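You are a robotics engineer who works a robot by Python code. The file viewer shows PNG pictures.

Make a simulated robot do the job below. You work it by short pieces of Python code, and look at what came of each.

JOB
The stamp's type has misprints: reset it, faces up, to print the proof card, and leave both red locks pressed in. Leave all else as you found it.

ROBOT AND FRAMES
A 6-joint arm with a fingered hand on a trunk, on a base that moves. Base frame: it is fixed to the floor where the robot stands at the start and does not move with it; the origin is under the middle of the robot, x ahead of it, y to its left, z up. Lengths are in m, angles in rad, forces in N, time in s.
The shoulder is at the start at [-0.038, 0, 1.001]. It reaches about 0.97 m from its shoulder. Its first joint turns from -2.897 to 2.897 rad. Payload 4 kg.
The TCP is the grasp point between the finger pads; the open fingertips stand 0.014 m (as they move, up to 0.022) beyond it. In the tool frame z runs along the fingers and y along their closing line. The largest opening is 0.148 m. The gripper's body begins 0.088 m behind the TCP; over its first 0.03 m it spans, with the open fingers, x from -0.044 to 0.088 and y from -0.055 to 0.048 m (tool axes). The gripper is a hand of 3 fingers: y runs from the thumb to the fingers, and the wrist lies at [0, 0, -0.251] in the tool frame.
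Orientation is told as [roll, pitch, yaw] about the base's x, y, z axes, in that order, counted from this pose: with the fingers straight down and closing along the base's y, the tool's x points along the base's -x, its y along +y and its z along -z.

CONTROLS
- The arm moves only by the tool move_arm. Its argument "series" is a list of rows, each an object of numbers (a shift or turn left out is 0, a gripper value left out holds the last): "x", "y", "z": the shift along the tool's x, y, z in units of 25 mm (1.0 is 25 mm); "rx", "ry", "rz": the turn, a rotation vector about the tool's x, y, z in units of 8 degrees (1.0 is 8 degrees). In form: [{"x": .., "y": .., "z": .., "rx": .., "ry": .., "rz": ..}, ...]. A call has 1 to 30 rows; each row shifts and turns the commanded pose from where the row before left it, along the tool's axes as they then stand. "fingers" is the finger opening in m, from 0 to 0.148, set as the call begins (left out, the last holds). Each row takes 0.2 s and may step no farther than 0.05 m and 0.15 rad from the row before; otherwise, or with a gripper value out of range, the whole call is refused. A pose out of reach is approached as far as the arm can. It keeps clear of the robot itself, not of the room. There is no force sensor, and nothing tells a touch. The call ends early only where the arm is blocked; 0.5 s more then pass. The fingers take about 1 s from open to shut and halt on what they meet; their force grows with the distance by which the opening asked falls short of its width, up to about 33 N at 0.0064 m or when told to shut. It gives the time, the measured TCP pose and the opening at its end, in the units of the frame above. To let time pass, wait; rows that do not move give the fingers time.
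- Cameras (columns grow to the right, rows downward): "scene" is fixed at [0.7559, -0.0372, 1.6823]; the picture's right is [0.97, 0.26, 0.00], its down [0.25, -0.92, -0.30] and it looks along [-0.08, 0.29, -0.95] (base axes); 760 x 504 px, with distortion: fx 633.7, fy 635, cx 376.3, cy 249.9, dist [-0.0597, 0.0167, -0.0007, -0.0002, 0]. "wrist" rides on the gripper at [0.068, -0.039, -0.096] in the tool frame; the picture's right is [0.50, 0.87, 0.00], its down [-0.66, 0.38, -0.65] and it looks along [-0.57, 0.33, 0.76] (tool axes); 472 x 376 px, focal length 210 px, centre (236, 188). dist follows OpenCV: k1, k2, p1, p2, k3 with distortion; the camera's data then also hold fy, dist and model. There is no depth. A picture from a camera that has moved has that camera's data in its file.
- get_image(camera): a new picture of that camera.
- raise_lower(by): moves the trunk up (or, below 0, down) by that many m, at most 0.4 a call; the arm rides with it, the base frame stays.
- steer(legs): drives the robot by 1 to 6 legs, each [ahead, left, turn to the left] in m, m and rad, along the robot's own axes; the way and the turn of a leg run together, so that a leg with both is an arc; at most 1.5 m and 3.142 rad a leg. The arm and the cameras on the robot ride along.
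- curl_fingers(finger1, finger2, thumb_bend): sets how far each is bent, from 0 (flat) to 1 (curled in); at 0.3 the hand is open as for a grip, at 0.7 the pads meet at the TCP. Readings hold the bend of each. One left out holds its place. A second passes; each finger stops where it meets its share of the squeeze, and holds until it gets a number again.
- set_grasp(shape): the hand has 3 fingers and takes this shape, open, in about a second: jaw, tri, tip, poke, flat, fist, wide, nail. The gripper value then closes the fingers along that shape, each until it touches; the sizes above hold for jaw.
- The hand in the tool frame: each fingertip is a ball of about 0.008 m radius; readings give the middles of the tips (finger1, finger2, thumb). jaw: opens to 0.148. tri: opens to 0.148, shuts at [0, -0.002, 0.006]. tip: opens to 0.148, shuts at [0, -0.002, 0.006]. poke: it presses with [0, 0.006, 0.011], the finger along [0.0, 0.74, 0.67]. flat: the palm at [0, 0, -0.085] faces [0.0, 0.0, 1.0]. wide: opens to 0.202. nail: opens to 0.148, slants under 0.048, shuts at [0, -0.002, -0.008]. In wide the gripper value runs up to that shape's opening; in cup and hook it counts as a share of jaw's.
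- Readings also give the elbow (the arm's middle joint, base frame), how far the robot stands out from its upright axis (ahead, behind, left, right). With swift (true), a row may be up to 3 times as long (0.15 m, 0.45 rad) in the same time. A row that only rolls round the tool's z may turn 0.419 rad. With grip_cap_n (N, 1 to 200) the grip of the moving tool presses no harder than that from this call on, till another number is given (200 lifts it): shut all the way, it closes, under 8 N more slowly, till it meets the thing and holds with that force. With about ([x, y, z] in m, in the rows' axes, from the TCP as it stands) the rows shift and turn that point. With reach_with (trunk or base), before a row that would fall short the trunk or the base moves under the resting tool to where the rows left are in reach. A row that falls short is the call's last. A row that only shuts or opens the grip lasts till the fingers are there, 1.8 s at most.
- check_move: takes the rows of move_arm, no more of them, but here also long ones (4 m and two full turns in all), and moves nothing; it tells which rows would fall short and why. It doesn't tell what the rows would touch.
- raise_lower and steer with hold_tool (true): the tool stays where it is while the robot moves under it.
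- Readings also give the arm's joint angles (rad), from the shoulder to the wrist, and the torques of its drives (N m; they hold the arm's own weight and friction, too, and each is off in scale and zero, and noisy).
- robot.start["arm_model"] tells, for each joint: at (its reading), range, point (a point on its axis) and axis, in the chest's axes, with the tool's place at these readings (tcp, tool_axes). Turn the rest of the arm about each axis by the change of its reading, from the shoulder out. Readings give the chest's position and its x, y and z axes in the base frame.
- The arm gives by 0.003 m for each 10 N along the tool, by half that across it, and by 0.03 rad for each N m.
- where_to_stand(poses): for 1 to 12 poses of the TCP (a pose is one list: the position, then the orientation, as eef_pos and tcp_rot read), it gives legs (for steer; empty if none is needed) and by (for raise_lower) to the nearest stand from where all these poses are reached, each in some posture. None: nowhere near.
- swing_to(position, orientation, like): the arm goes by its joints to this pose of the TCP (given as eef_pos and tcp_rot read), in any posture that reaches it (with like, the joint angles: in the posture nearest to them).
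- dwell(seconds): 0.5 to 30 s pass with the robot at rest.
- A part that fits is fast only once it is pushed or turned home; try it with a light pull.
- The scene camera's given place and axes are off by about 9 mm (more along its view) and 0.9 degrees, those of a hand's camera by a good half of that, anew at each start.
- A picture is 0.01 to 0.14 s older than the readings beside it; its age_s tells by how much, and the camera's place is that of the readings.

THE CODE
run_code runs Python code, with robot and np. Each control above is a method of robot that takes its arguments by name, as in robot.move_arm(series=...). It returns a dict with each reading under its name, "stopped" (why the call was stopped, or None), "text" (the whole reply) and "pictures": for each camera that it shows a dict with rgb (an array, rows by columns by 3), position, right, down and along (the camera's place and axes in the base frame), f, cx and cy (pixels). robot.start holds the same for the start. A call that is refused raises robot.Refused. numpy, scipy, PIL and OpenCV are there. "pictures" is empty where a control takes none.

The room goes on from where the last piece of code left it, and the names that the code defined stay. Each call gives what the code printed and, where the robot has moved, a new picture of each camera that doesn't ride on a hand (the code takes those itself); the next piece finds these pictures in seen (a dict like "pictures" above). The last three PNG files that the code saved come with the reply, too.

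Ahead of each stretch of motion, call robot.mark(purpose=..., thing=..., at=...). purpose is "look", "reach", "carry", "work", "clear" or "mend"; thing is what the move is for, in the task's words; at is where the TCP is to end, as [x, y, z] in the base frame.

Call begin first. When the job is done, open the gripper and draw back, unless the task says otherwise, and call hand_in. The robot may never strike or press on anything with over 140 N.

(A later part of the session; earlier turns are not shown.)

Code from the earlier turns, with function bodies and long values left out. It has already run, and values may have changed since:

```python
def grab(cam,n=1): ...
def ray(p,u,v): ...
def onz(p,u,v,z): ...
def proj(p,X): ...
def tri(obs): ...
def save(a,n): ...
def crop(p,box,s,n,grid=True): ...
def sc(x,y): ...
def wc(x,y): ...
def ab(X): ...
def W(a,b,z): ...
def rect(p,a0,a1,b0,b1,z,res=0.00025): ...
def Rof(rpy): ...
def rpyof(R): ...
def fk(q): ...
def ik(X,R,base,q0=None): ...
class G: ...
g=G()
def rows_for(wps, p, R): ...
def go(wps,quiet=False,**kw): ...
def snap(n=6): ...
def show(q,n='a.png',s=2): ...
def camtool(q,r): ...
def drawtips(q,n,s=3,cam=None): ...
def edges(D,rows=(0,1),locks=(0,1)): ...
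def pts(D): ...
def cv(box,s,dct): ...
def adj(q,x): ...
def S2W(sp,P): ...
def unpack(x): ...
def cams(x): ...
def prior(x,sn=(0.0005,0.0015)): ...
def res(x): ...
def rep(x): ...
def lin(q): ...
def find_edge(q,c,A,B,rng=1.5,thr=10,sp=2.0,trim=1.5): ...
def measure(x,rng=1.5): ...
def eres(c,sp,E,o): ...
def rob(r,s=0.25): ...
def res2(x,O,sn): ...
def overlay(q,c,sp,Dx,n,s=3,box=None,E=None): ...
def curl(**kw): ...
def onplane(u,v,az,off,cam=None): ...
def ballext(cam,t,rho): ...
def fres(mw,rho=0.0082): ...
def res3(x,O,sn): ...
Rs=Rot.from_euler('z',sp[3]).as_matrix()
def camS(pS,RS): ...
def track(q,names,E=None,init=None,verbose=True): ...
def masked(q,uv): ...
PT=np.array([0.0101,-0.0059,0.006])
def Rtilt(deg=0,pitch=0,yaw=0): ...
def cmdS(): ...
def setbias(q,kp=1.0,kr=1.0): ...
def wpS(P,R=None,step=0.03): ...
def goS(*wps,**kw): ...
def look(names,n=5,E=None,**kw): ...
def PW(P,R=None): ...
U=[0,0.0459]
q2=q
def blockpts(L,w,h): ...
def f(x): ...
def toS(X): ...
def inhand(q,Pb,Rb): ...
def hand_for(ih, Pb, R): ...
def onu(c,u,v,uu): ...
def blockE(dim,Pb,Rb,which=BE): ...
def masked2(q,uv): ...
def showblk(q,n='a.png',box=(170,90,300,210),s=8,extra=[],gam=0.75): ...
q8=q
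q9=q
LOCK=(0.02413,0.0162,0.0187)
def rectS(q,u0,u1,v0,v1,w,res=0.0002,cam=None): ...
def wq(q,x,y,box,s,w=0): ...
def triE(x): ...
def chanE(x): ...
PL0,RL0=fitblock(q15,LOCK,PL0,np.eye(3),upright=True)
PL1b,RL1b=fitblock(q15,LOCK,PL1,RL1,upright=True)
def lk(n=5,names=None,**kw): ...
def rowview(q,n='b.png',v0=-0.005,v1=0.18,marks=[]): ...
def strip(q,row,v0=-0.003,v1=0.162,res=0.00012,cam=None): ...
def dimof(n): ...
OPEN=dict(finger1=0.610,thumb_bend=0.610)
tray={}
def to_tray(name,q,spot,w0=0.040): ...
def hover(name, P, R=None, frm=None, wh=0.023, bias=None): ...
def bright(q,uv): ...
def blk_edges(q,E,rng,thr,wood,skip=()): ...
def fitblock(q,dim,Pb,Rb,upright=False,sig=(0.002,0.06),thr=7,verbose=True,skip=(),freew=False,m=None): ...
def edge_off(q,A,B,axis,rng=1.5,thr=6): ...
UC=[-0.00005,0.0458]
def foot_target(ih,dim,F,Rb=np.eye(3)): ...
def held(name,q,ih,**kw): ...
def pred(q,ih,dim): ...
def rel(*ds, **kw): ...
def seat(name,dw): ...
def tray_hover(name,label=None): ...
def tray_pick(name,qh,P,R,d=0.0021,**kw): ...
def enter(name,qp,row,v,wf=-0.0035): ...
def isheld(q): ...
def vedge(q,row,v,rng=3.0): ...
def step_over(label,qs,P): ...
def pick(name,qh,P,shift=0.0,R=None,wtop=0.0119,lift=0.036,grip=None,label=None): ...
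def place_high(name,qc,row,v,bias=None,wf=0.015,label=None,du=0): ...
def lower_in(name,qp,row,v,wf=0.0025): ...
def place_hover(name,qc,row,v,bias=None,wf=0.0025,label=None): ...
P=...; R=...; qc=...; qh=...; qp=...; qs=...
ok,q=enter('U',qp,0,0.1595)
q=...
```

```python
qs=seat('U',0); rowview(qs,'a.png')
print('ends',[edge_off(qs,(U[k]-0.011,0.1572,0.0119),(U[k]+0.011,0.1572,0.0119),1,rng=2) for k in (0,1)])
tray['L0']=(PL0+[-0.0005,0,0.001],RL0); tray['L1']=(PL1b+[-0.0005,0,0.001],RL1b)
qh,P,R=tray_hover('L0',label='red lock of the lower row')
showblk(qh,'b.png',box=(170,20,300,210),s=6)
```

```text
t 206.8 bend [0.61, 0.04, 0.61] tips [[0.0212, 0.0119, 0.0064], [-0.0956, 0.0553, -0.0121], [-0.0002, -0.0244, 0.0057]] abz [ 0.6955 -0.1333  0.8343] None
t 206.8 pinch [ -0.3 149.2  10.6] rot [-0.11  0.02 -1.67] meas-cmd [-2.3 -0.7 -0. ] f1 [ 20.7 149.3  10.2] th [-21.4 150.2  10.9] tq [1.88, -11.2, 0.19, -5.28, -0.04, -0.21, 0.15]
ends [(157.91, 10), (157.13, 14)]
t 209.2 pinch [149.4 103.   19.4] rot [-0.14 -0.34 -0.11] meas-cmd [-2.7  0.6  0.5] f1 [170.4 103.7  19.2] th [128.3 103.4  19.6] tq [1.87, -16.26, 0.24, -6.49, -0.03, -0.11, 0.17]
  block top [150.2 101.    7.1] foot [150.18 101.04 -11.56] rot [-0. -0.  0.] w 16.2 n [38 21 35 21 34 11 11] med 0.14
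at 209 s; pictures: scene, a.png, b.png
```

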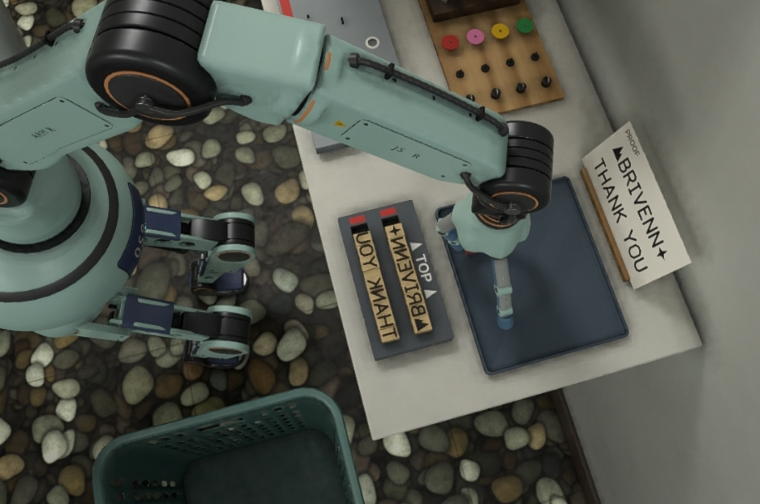

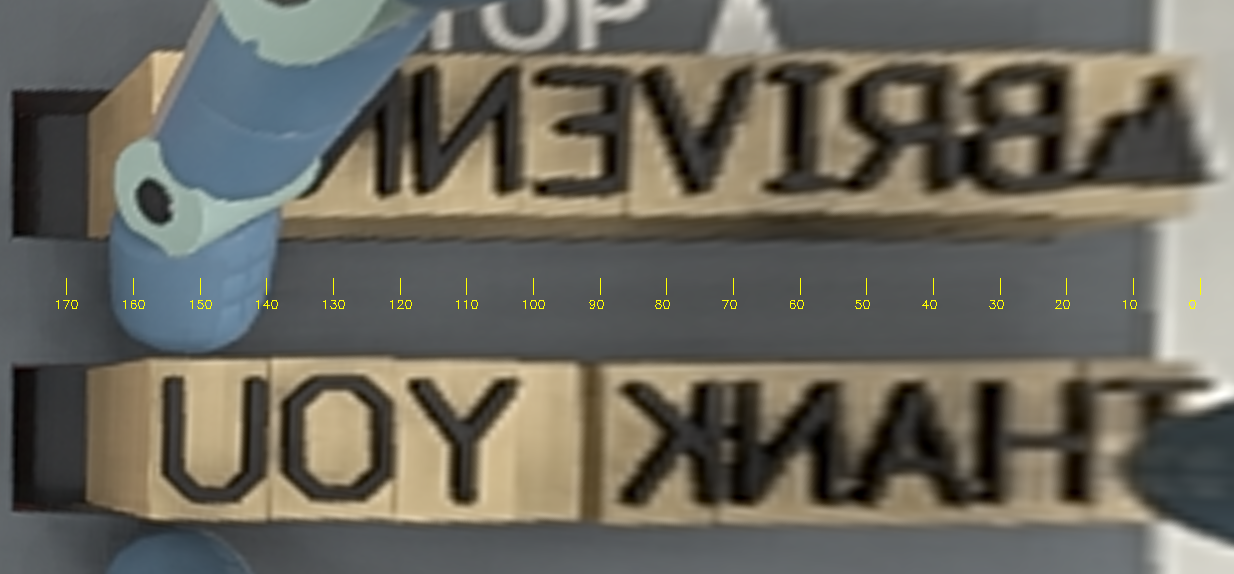

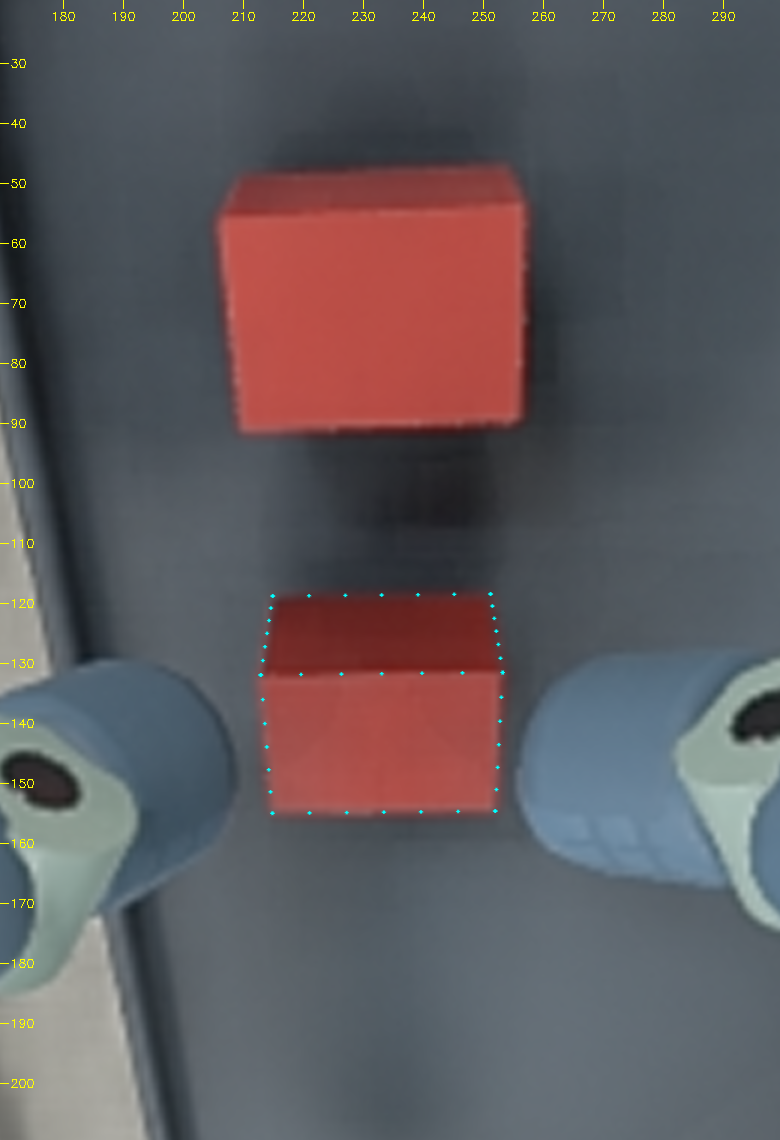

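```python
qb,qc=tray_pick('L0',qh,P,R,d=0.0015,label='red lock of the lower row'); showblk(qc,'a.png',s=6)
if qc['ok']:
    qp=place_hover('L0',qc,0,0.1682,bias=[-0.0025,-0.0006,0.0003],wf=0.0052,label='red lock of the lower row'); held('L0',qp,g.ih)
    showblk(qp,'b.png',box=(170,80,300,210),s=8)
```

```text
t 211.3 bend [0.63, 0.04, 0.62] tips [[0.0171, 0.0111, 0.0053], [-0.0956, 0.0553, -0.0121], [-0.0004, -0.0212, 0.0052]] abz [ 0.8454 -0.1823  0.8293] None
t 211.3 pinch [149.3 100.9   6.8] rot [-0.16 -0.27 -0.11] meas-cmd [-3.4  0.2  1.7] f1 [167.5  98.5   7.6] th [130.8  99.5   7.5] tq [2.21, -15.8, 0.21, -6.12, -0.01, -0.19, 0.17]
t 212.7 pinch [149.8 100.7  30.1] rot [-0.06  0.09 -0.13] meas-cmd [-2.9  0.  -0.4] f1 [168.   99.3  30.2] th [131.3  99.3  30.9] tq [2.09, -16.43, 0.37, -6.17, 0.0, -0.27, 0.13]
  block top [150.   99.7  31.5] foot [149.86  99.27  12.81] rot [-1.3  0.3 -1.9] w 16.2 n [42 11 38 13 37 12 12] med 0.14
  held [42 11 38 13 37 12 12]
t 215.4 pinch [  0.4 169.6  23.4] rot [1.09 0.31 1.82] meas-cmd [-1.8 -0.3  1.2] f1 [ 18.7 168.7  23.4] th [-18.  167.5  24.2] tq [2.1, -10.9, 0.15, -5.31, 0.04, -0.25, 0.13]
  pred top [  0.6 168.5  24.8] foot [  0.48 168.46   6.08] rot [-0.1  0.5  0.1]
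  block top [  0.6 168.8  25.1] foot [  0.52 168.87   6.43] rot [0.1 0.3 0.4] w 16.2 n [42 11 38 13  0 13 13] med 0.18
  block top [  0.6 168.9  25.2] foot [  0.53 168.83   6.49] rot [-0.2  0.2  0.2] w 16.1 n [42 11 38 12 37 13 12] med 0.15
at 215 s; pictures: scene, a.png, b.png
```

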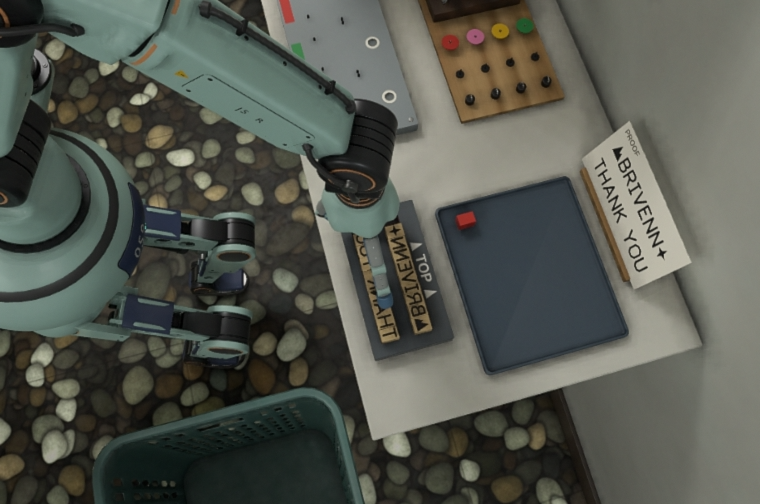

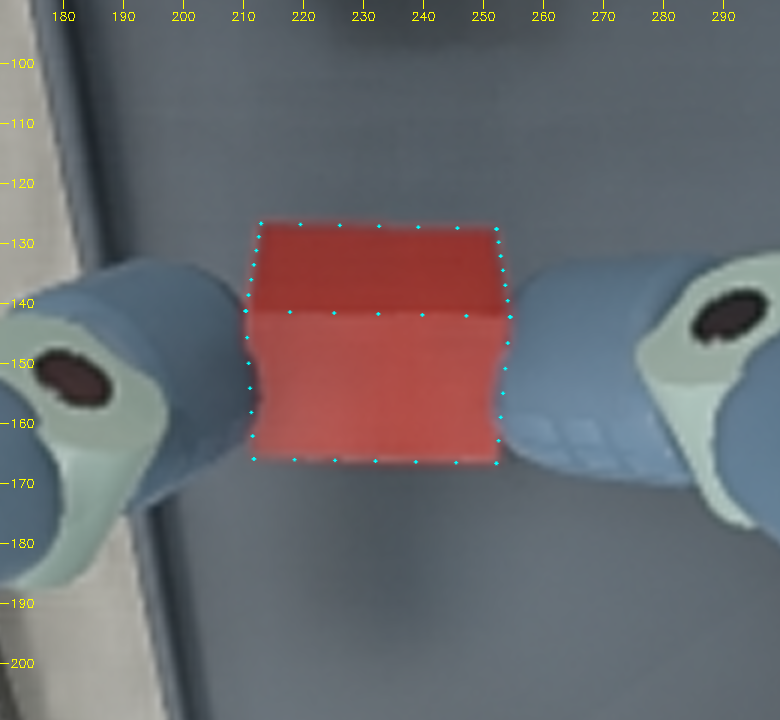

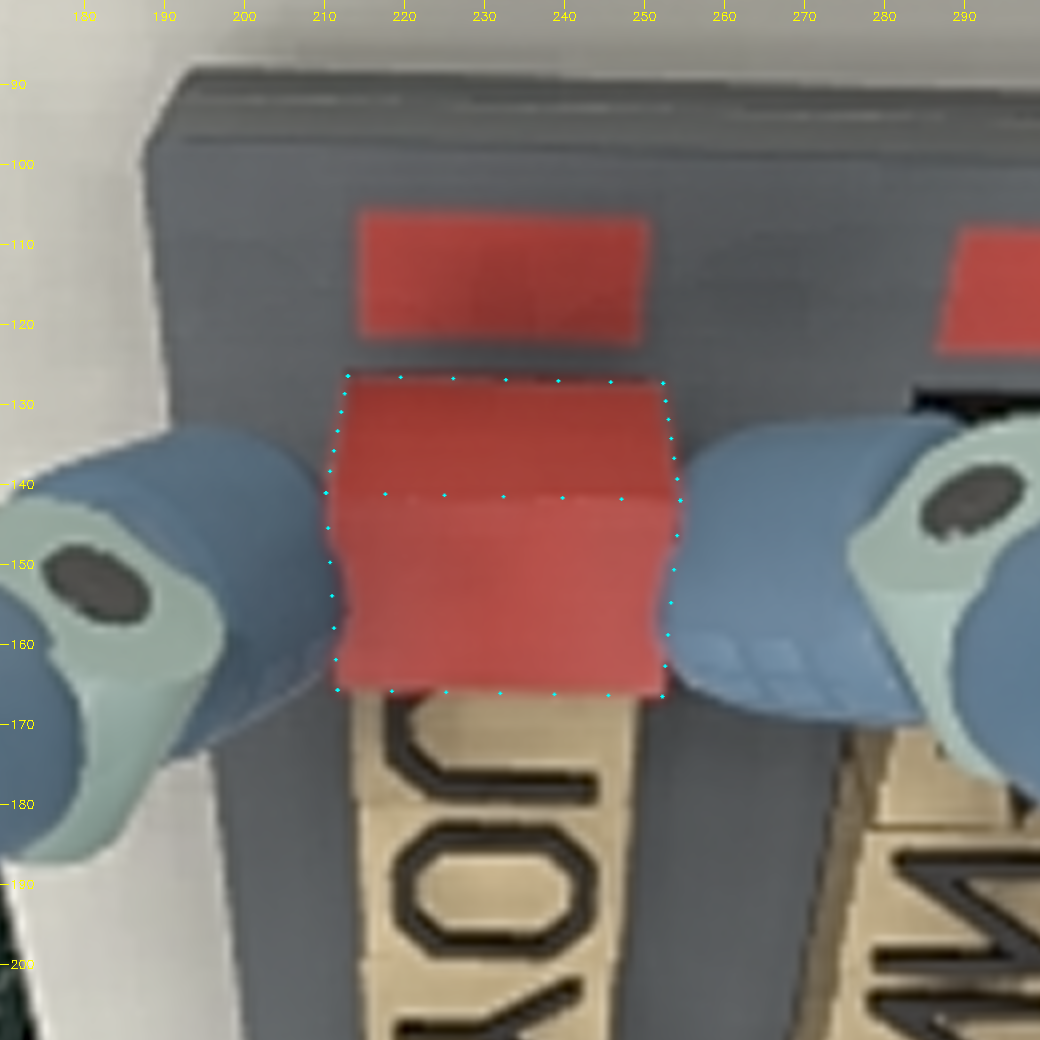

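```python
robot.mark(purpose='work',thing='red lock of the lower row',at=[round(float(v),4) for v in g.p+Rs@np.array([0,-0.0037,-0.016])])
rel(([-0.00055,-0.0037,-0.0018],0.0016),([0,0,-0.0073],0.002))
q=lk(8); q['pred']=pred(q,g.ih,LOCK); held('L0',q,g.ih,skip=('bn0bn1',)); print(g.r['fingertips'])
showblk(q,'a.png',box=(170,80,300,210),s=8); qe=q
```

```text
t 217.0 pinch [ -0.9 165.6  14.8] rot [1.14 0.27 1.78] meas-cmd [-2.6 -0.6  1.7] f1 [ 18.1 164.2  14.8] th [-19.4 163.6  15.7] tq [1.96, -10.47, 0.25, -4.7, -0.06, 0.12, 0.13]
  pred top [ -0.7 164.5  16.2] foot [ -0.84 164.49  -2.46] rot [-0.1  0.4  0. ]
  block top [ -0.1 164.7  17. ] foot [ -0.63 165.34  -1.66] rot [2.  1.5 0.9] w 16.2 n [42 11 38 17  0 13 13] med 0.07
[[0.0179, 0.0115, 0.0059], [-0.0956, 0.0553, -0.0121], [-0.0004, -0.0212, 0.0052]]
at 217 s; pictures: scene, a.png
```

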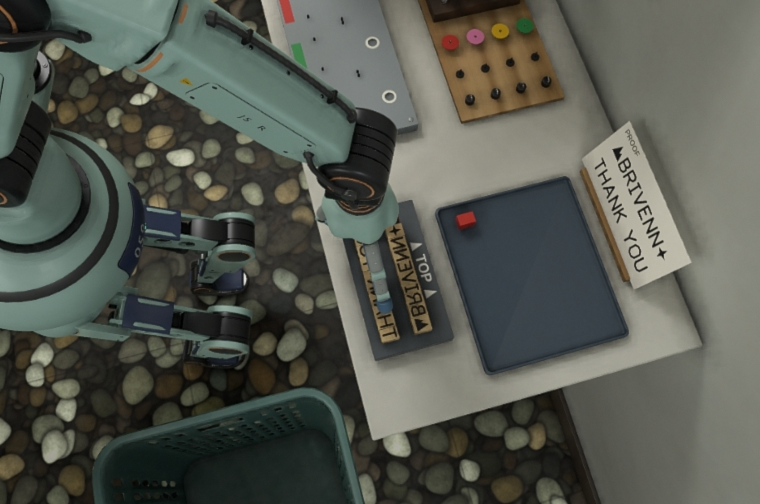

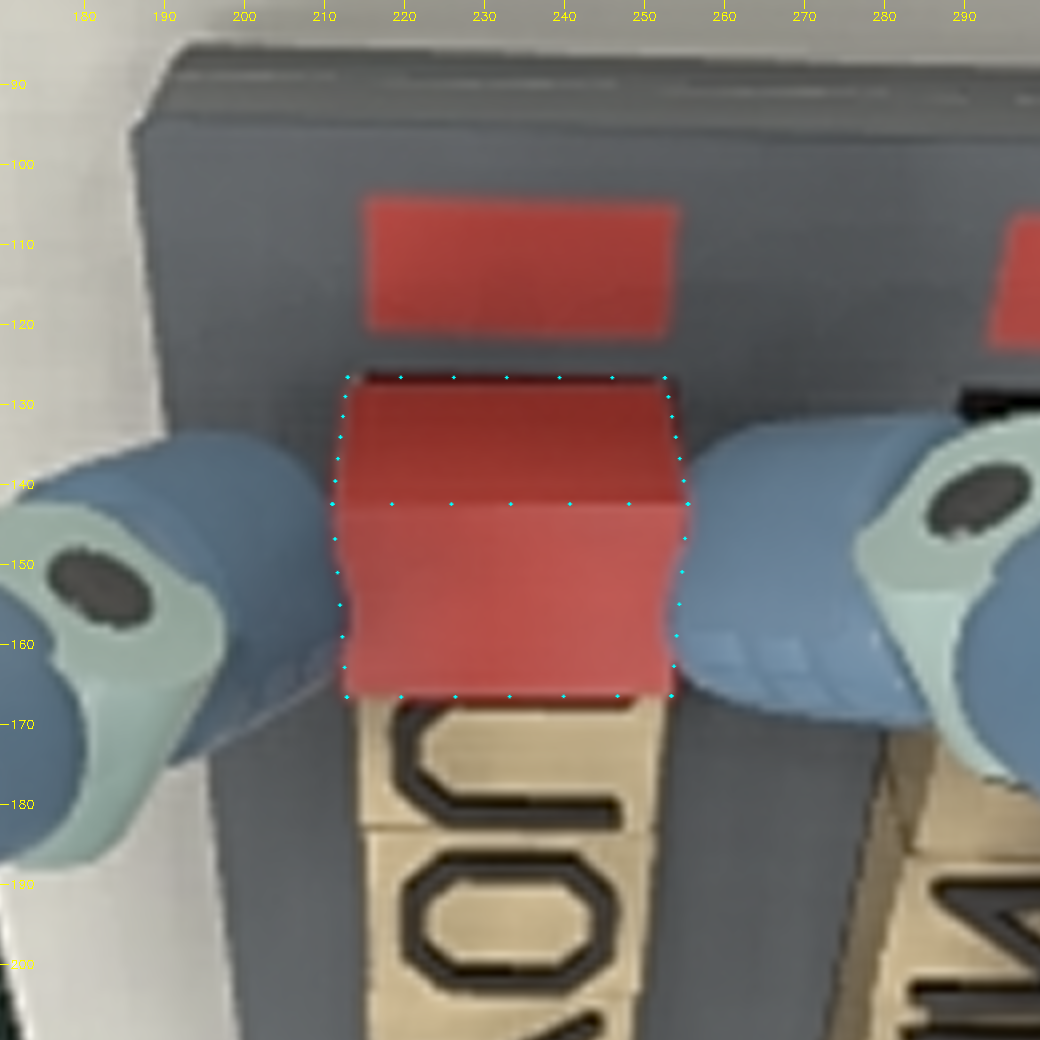

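```python
rel(([0.0006,0.0006,-0.001],0.002),([0,0,-0.006],0.0015))
q=lk(8); q['pred']=pred(q,g.ih,LOCK); print(g.r['fingertips'])
def locktop(q,k):
    # height of the lock's top from its near top edge and the channel end, assuming upright
    return fitblock(q,LOCK,np.array([UC[k],0.1658,0.0125]),np.eye(3),skip=('bn0bn1',),sig=(0.002,0.015))
locktop(q,0); showblk(q,'a.png',box=(170,80,300,210),s=8); qf=q
print('reference (seated at start):'); locktop(q9,0); locktop(q8,0); locktop(q2,1)
```

```text
t 218.5 pinch [ -0.6 166.3   9.3] rot [1.14 0.13 1.8 ] meas-cmd [-2.9 -0.5  3.3] f1 [ 18.4 165.    9.4] th [-18.1 164.4   9.4] tq [2.02, -9.31, 0.16, -4.56, 0.0, -0.28, 0.16]
  pred top [ -0.4 165.2  10.8] foot [ -0.45 165.21  -7.93] rot [-0.1  0.3  0. ]
[[0.0179, 0.0115, 0.0059], [-0.0956, 0.0553, -0.0121], [0.0001, -0.0204, 0.006]]
  block top [ -0.3 165.6  11.8] foot [ -0.28 165.38  -6.92] rot [-0.6 -0.  -0.2] w 16.3 n [42 21 38 17  0 10 10] med 0.15
reference (seated at start):
  block top [ -0.1 165.4  11.1] foot [ -0.   165.05  -7.62] rot [-1.1 -0.2  0.1] w 16.4 n [42 13 38 22  0 10 10] med 0.08
  block top [ -0.  165.5  11.1] foot [  0.14 165.43  -7.61] rot [-0.3 -0.5  0.2] w 16.3 n [38 21 35 21  0  8  9] med 0.06
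  block top [ 45.9 165.7  11.1] foot [ 46.02 165.57  -7.6 ] rot [-0.5 -0.5  0.2] w 16.3 n [42 22 38 22  0 10 10] med 0.09
at 218 s; pictures: scene, a.png
```

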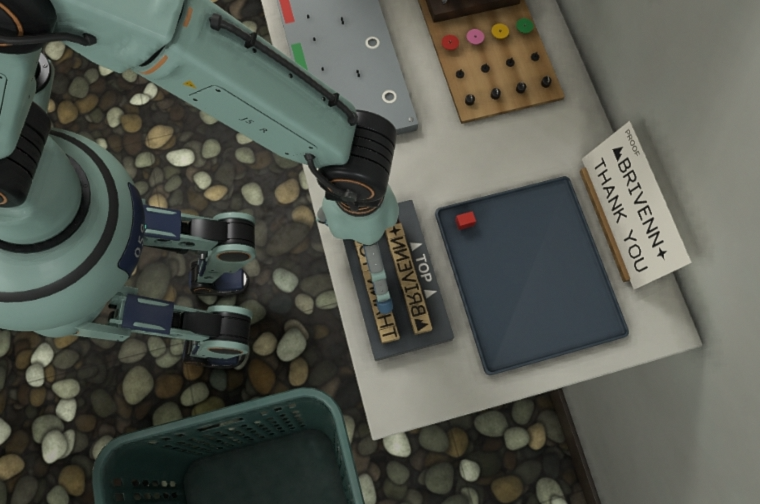

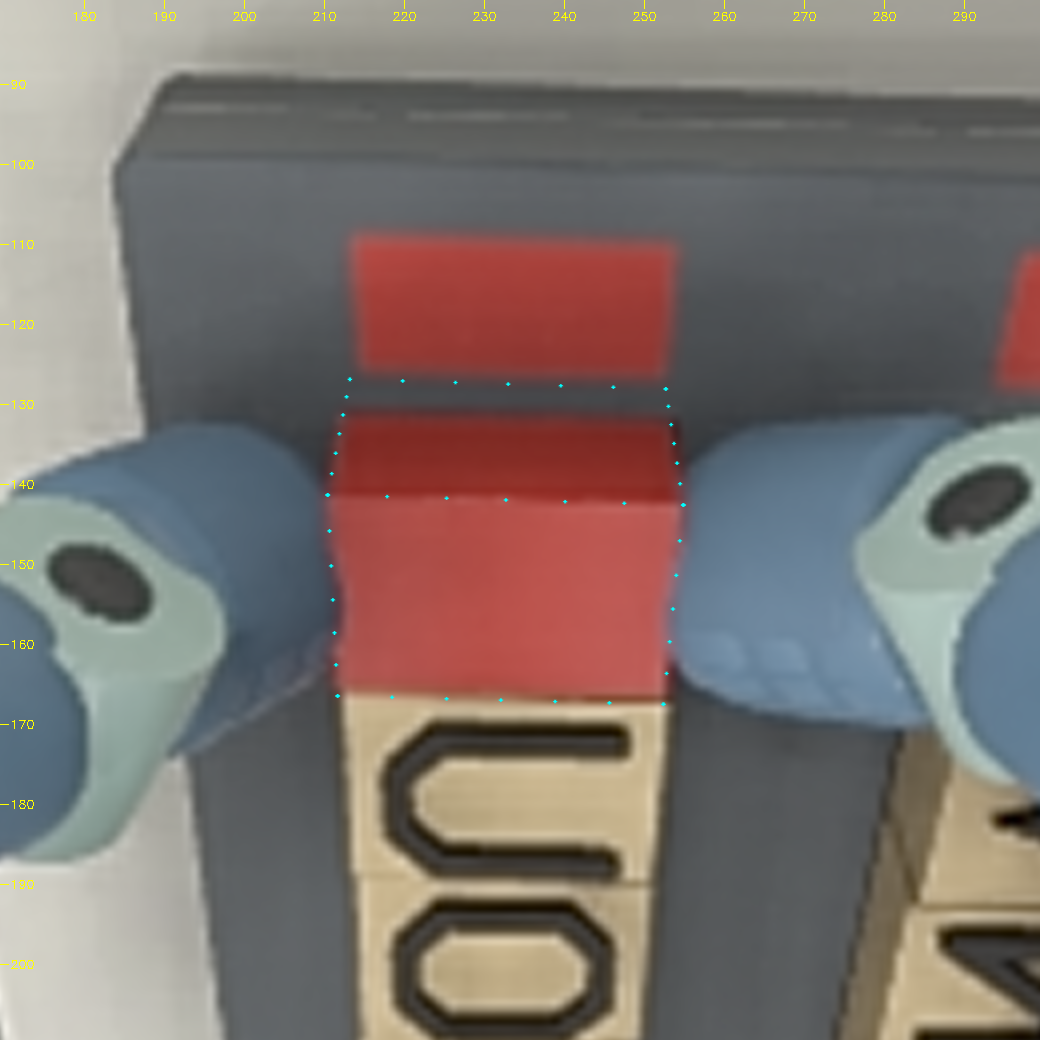

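```python
rel(([0.0002,0,0.0047],0.0016))
q=lk(10); print(g.r['fingertips']); locktop(q,0); showblk(q,'a.png',box=(170,80,300,210),s=8); qg=q
```

```text
t 219.6 pinch [ -0.6 166.2  11.3] rot [1.11 0.26 1.78] meas-cmd [-3.1 -0.6  0.6] f1 [ 18.4 166.3  10.9] th [-18.1 164.2  11.4] tq [1.69, -11.45, 0.24, -5.47, 0.02, -0.23, 0.18]
[[0.0192, 0.0108, 0.0064], [-0.0956, 0.0553, -0.0121], [0.0001, -0.0204, 0.006]]
  block top [ -0.5 166.3  12.2] foot [ -0.3  165.6   -6.46] rot [-2.1 -0.5  0.4] w 16.5 n [42 22 38 14  0  9  9] med 0.19
at 220 s; pictures: scene, a.png
```

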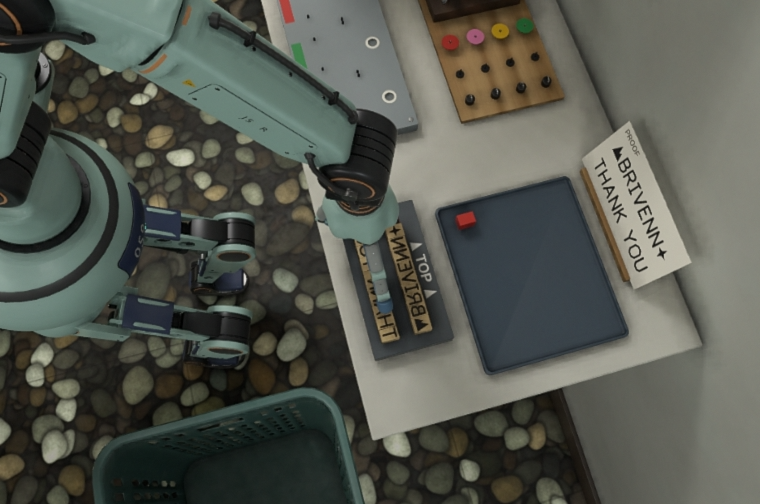

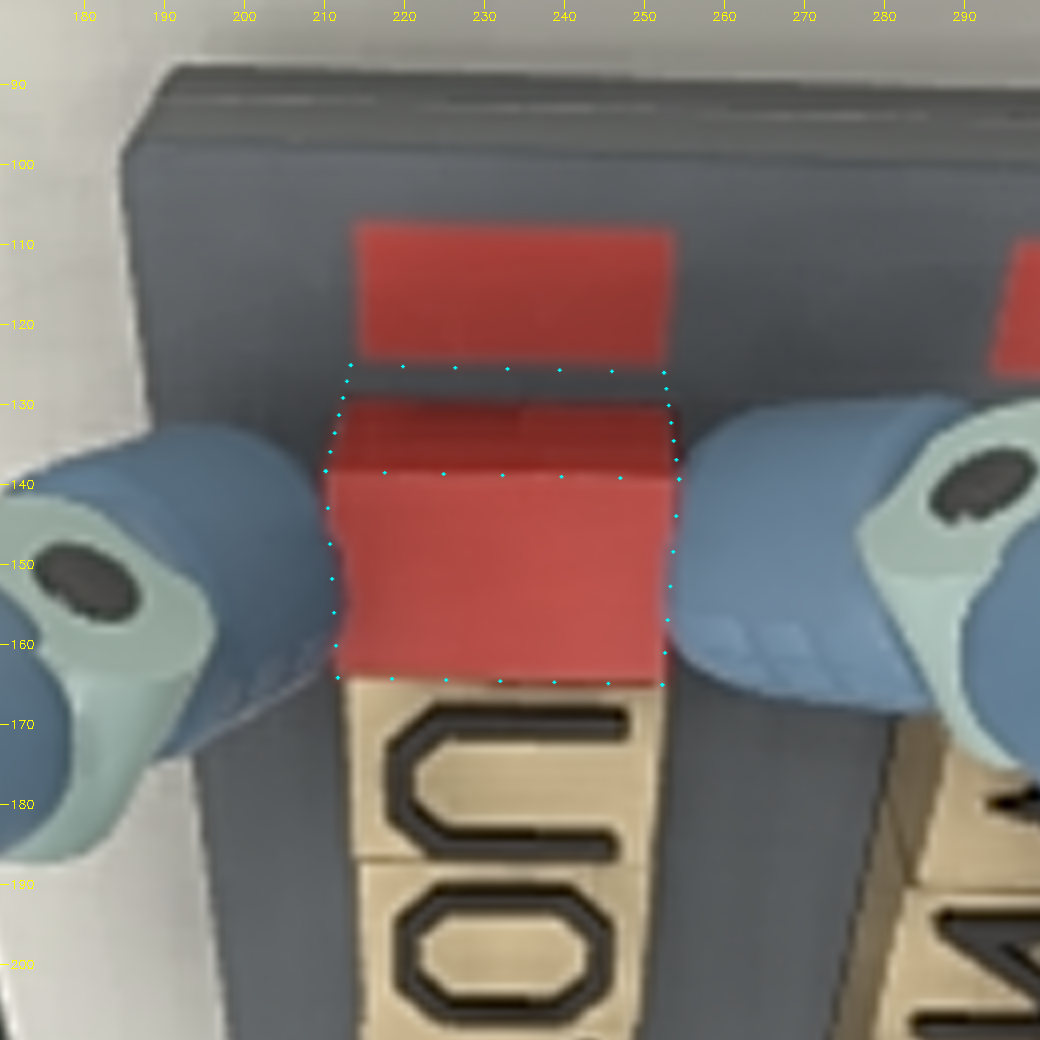

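```python
rel(([0,-0.0003,0.0016],0.0016))
q=lk(10); print(g.r['fingertips']); locktop(q,0); showblk(q,'a.png',box=(170,80,300,210),s=8); qg2=q
```

```text
t 220.2 pinch [ -1.  166.3  12.8] rot [1.1  0.28 1.83] meas-cmd [-3.5 -0.1  0.4] f1 [ 17.7 164.6  12.7] th [-18.9 164.3  13.6] tq [1.88, -10.91, 0.27, -5.59, 0.06, -0.31, 0.17]
[[0.0174, 0.0114, 0.006], [-0.0956, 0.0553, -0.0121], [-0.0001, -0.0207, 0.0053]]
  block top [  0.3 165.1  12.6] foot [  0.17 165.11  -6.05] rot [ 0.1  0.4 -0.6] w 16.2 n [41 10 32 11  0 11 12] med 0.17
at 220 s; pictures: scene, a.png
```

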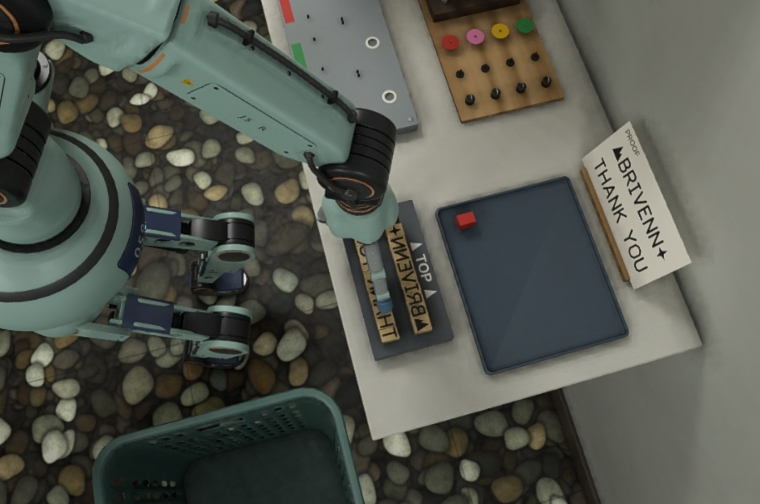

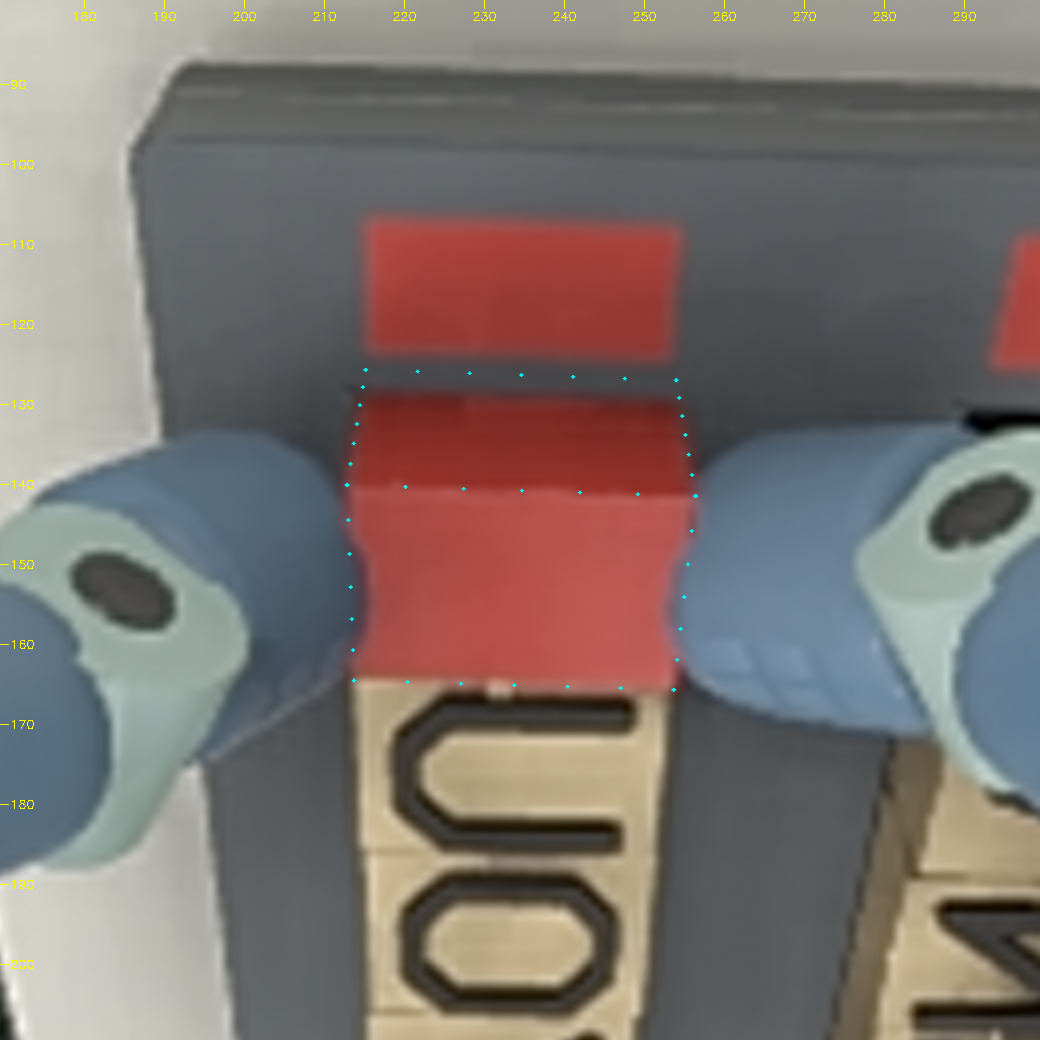

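```python
robot.mark(purpose='work',thing='red lock of the lower row',at=[round(float(v),4) for v in g.p+Rs@np.array([0,0,0.011])])
rel(([0.0003,0,0.0112],0.003))
q=lk(8); print(g.r['fingertips']); fitblock(q,LOCK,q['P']+[0.0008,-0.0012,0.0002],np.eye(3)); isheld(q); showblk(q,'a.png',box=(170,80,300,210),s=8); qc=q
```

```text
t 221.4 pinch [ -1.2 166.4  23.9] rot [1.06 0.18 1.8 ] meas-cmd [-3.9 -0.1  0.4] f1 [ 18.2 164.3  22.4] th [-19.  164.3  24.7] tq [2.03, -11.01, 0.11, -5.5, 0.01, -0.09, 0.2]
[[0.0174, 0.0122, 0.0074], [-0.0956, 0.0553, -0.0121], [-0.0001, -0.0207, 0.0053]]
  block top [  0.1 165.3  23.8] foot [  0.18 164.62   5.13] rot [-2.  -0.3 -0.7] w 16.2 n [41  8 38 11 36 11 11] med 0.11
  held [41  8 38 11 36 11 11]
at 221 s; pictures: scene, a.png
```

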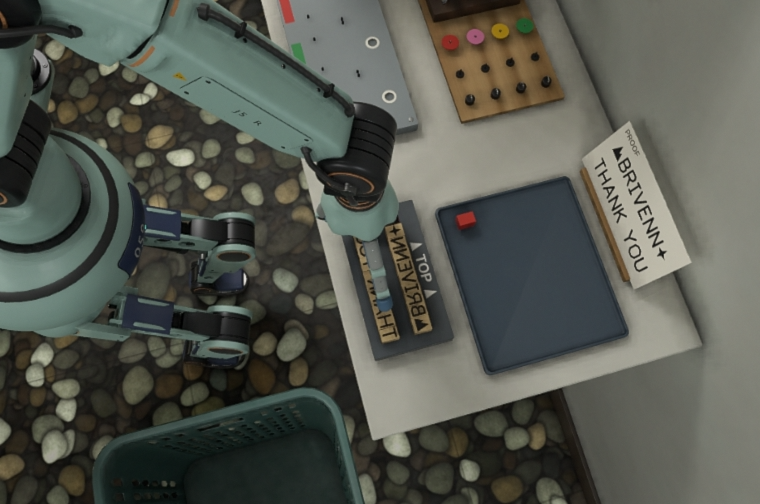

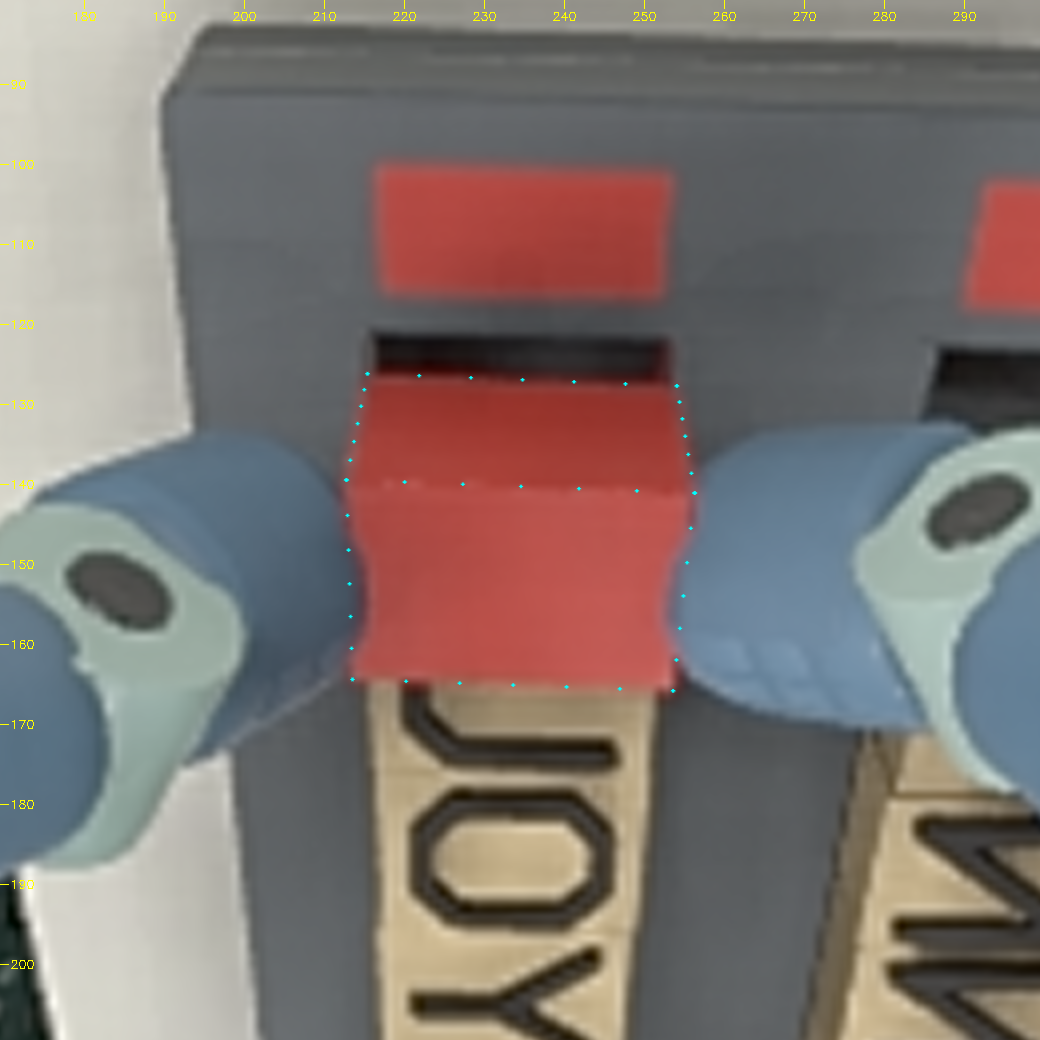

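```python
g.ih=inhand(qc,*qc['blk'][1:])
robot.mark(purpose='carry',thing='red lock of the lower row',at=[round(float(v),4) for v in g.p+Rs@np.array([0,0,-0.0125])])
rel(([-0.0001,0.0004,-0.002],0.002),([0,0,-0.0105],0.002))
q=lk(8); locktop(q,0); showblk(q,'a.png',box=(170,80,300,210),s=6)
assert q['blk'][1][2]<0.015
robot.mark(purpose='work',thing='red lock of the lower row',at=PW([0,0.174,0.016]))
curl(**OPEN)
qs=lk(8); locktop(qs,0); showblk(qs,'b.png',box=(170,80,300,210),s=6)
g.bp=np.array([-0.003,-0.0004,0.0006])
DV=0.0077   # with the tips together, they stand this much nearer the hand's axis than the open pinch
goS(([qs['P'][0],qs['P'][1],0.024],qs['RS'],0.007),([0,0.1665+DV,0.027],None,0.008))
curl(finger1=0.70,thumb_bend=0.70)
q=lk(6); showblk(q,'c.png',box=(140,80,330,230),s=6); qh=q
```

```text
t 223.3 pinch [ -0.6 167.2  12.9] rot [1.11 0.29 1.8 ] meas-cmd [-3.2  0.3  1.8] f1 [ 18.  164.3  12.7] th [-18.4 165.1  13.7] tq [1.67, -11.31, 0.17, -5.26, 0.05, -0.31, 0.18]
  block top [  0.5 165.8  12.8] foot [  0.36 165.52  -5.86] rot [-0.8  0.4 -0.3] w 16.3 n [41 11 14 11  0 11 11] med 0.14
t 224.3 bend [0.61, 0.04, 0.62] tips [[0.0209, 0.0131, 0.0059], [-0.0956, 0.0553, -0.0121], [0.0003, -0.0246, 0.006]] abz [ 0.6974 -0.1163  0.8371] None
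t 224.3 pinch [ -0.3 167.3  12.9] rot [1.11 0.23 1.79] meas-cmd [-3.   0.4  1.9] f1 [ 21.6 167.8  12.9] th [-21.4 167.5  13. ] tq [2.07, -11.24, 0.2, -5.4, 0.05, -0.19, 0.13]
  block top [  0.1 165.   11.5] foot [  0.15 165.01  -7.17] rot [-0.  -0.3  0.4] w 16.1 n [41 22 37 22  0 11 11] med 0.1
t 226.5 bend [0.67, 0.04, 0.7] tips [[0.0109, 0.0057, 0.0072], [-0.0956, 0.0553, -0.0121], [-0.0005, -0.0081, 0.0064]] abz [ 0.6976 -0.1068  0.8504] None
t 226.5 pinch [  0.6 175.7  27.6] rot [ 0.19  0.46 -0.07] meas-cmd [-2.4  1.1  1.2] f1 [ 11.1 170.6  26.3] th [ -6.6 167.7  27.3] tq [2.03, -10.69, 0.24, -5.62, -0.02, -0.2, 0.17]
at 226 s; pictures: scene, a.png, b.png, c.png
```

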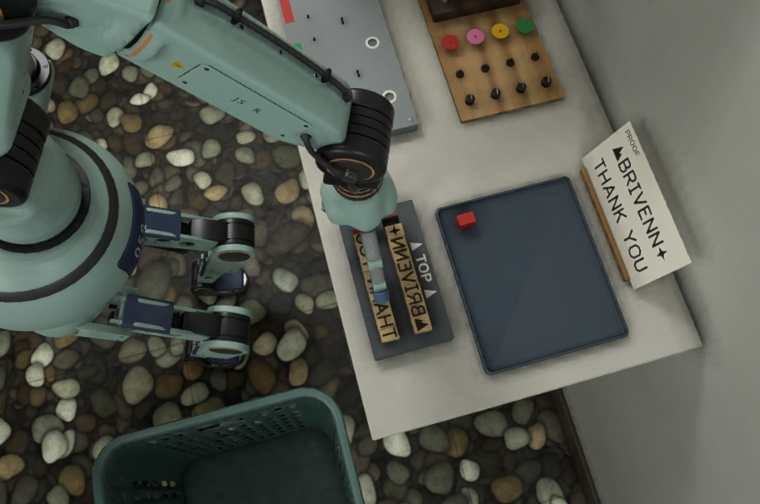

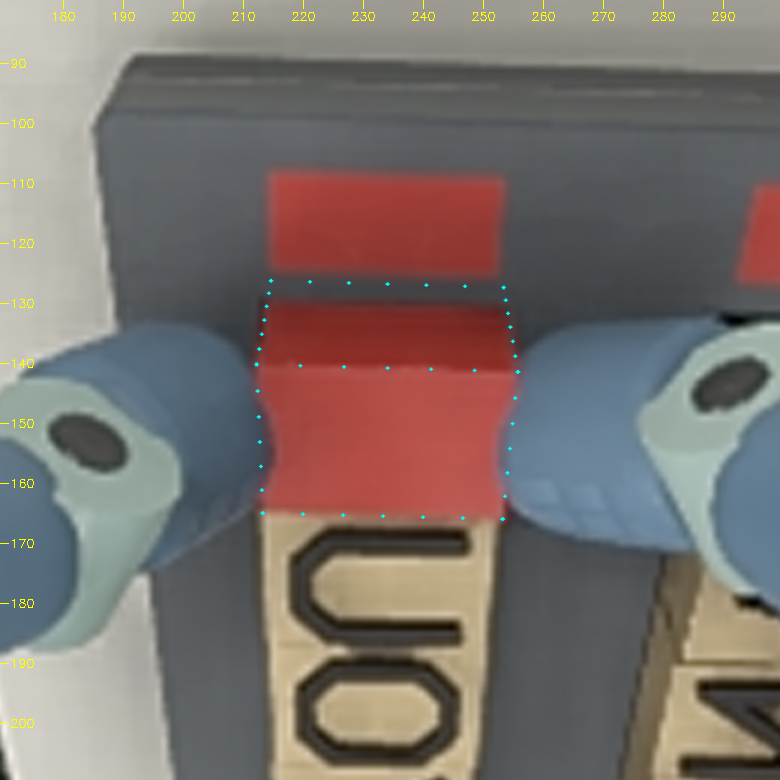

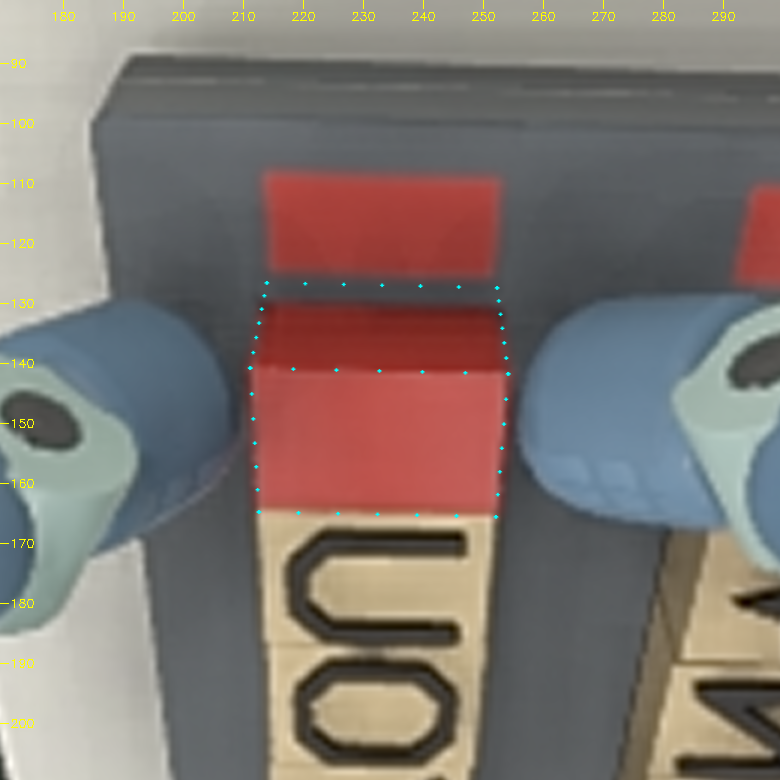

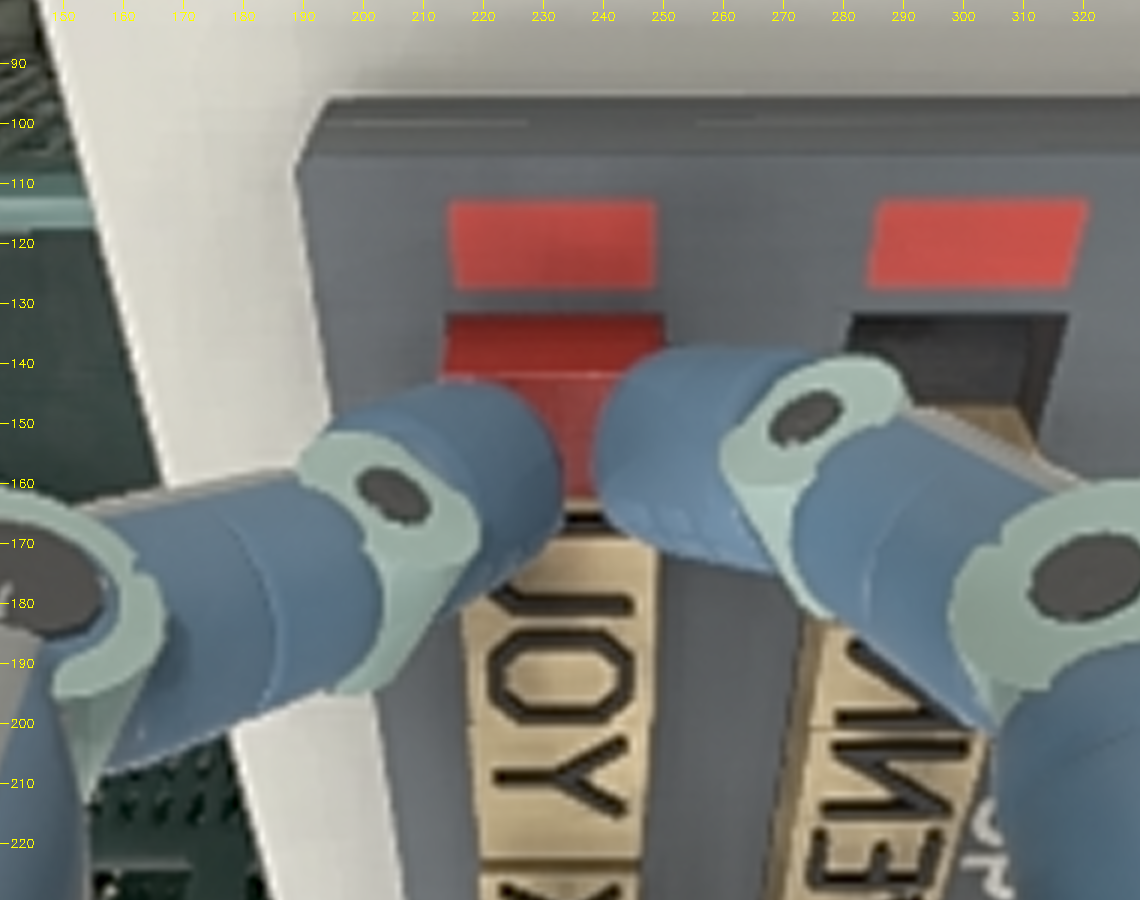

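```python
rel(([-0.0005,-0.0014,-0.004],0.002),([0,0,-0.0115],0.002))
q=lk(6); print(g.r['fingertips'],g.r['bend'],g.r['stopped']); showblk(q,'a.png',box=(140,80,330,230),s=6); qpress=q
```

```text
t 228.6 pinch [  0.3 174.2  20.5] rot [ 0.3   0.01 -0.03] meas-cmd [-2.2  1.   9.6] f1 [  7.6 165.9  20.6] th [ -5.6 165.8  20.3] tq [2.87, -3.24, 0.06, -1.84, -0.47, -0.52, 0.13]
[[0.0066, 0.0046, 0.0059], [-0.0956, 0.0553, -0.0121], [-0.0001, -0.0068, 0.0062]] [0.7, 0.04, 0.71] None
at 229 s; pictures: scene, a.png
```

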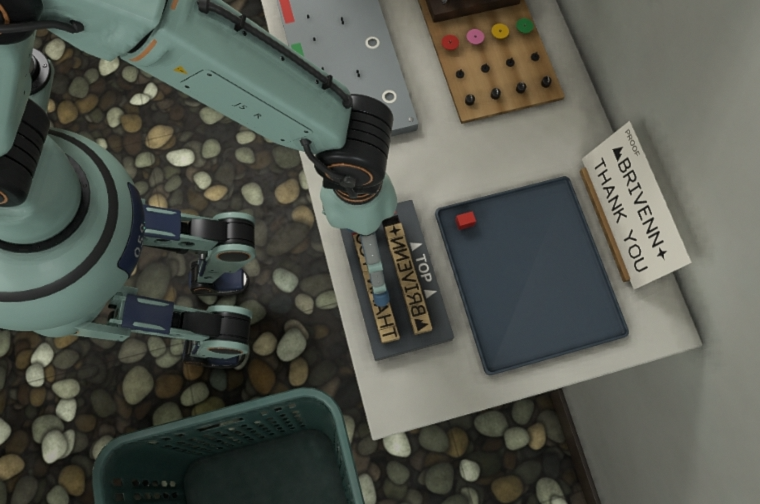

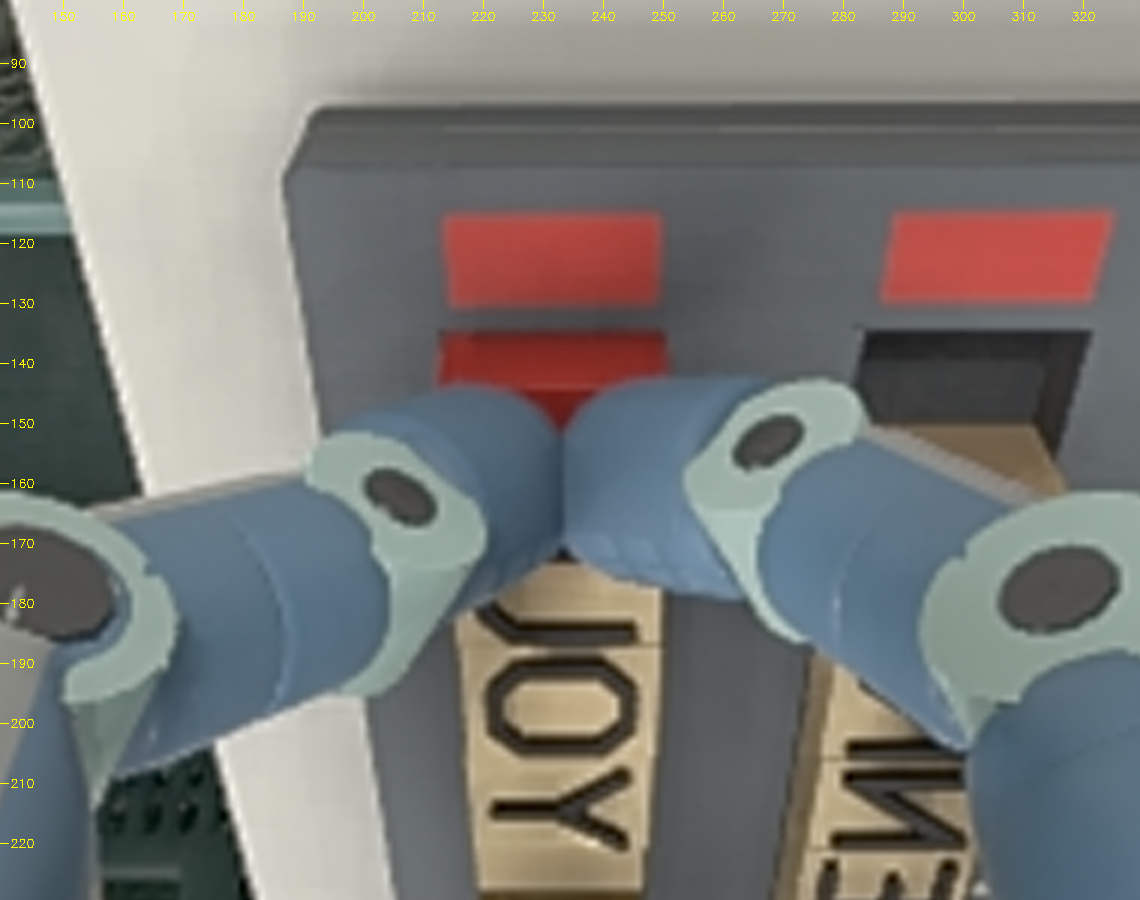

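```python
pc,Rc_=cmdS(); print(pc+Rc_@PT, qpress['P'])
```

```text
[0.0025 0.1732 0.0109] [0.00028218 0.17416688 0.02049865]
at 229 s; pictures: none, as the robot has not moved
```

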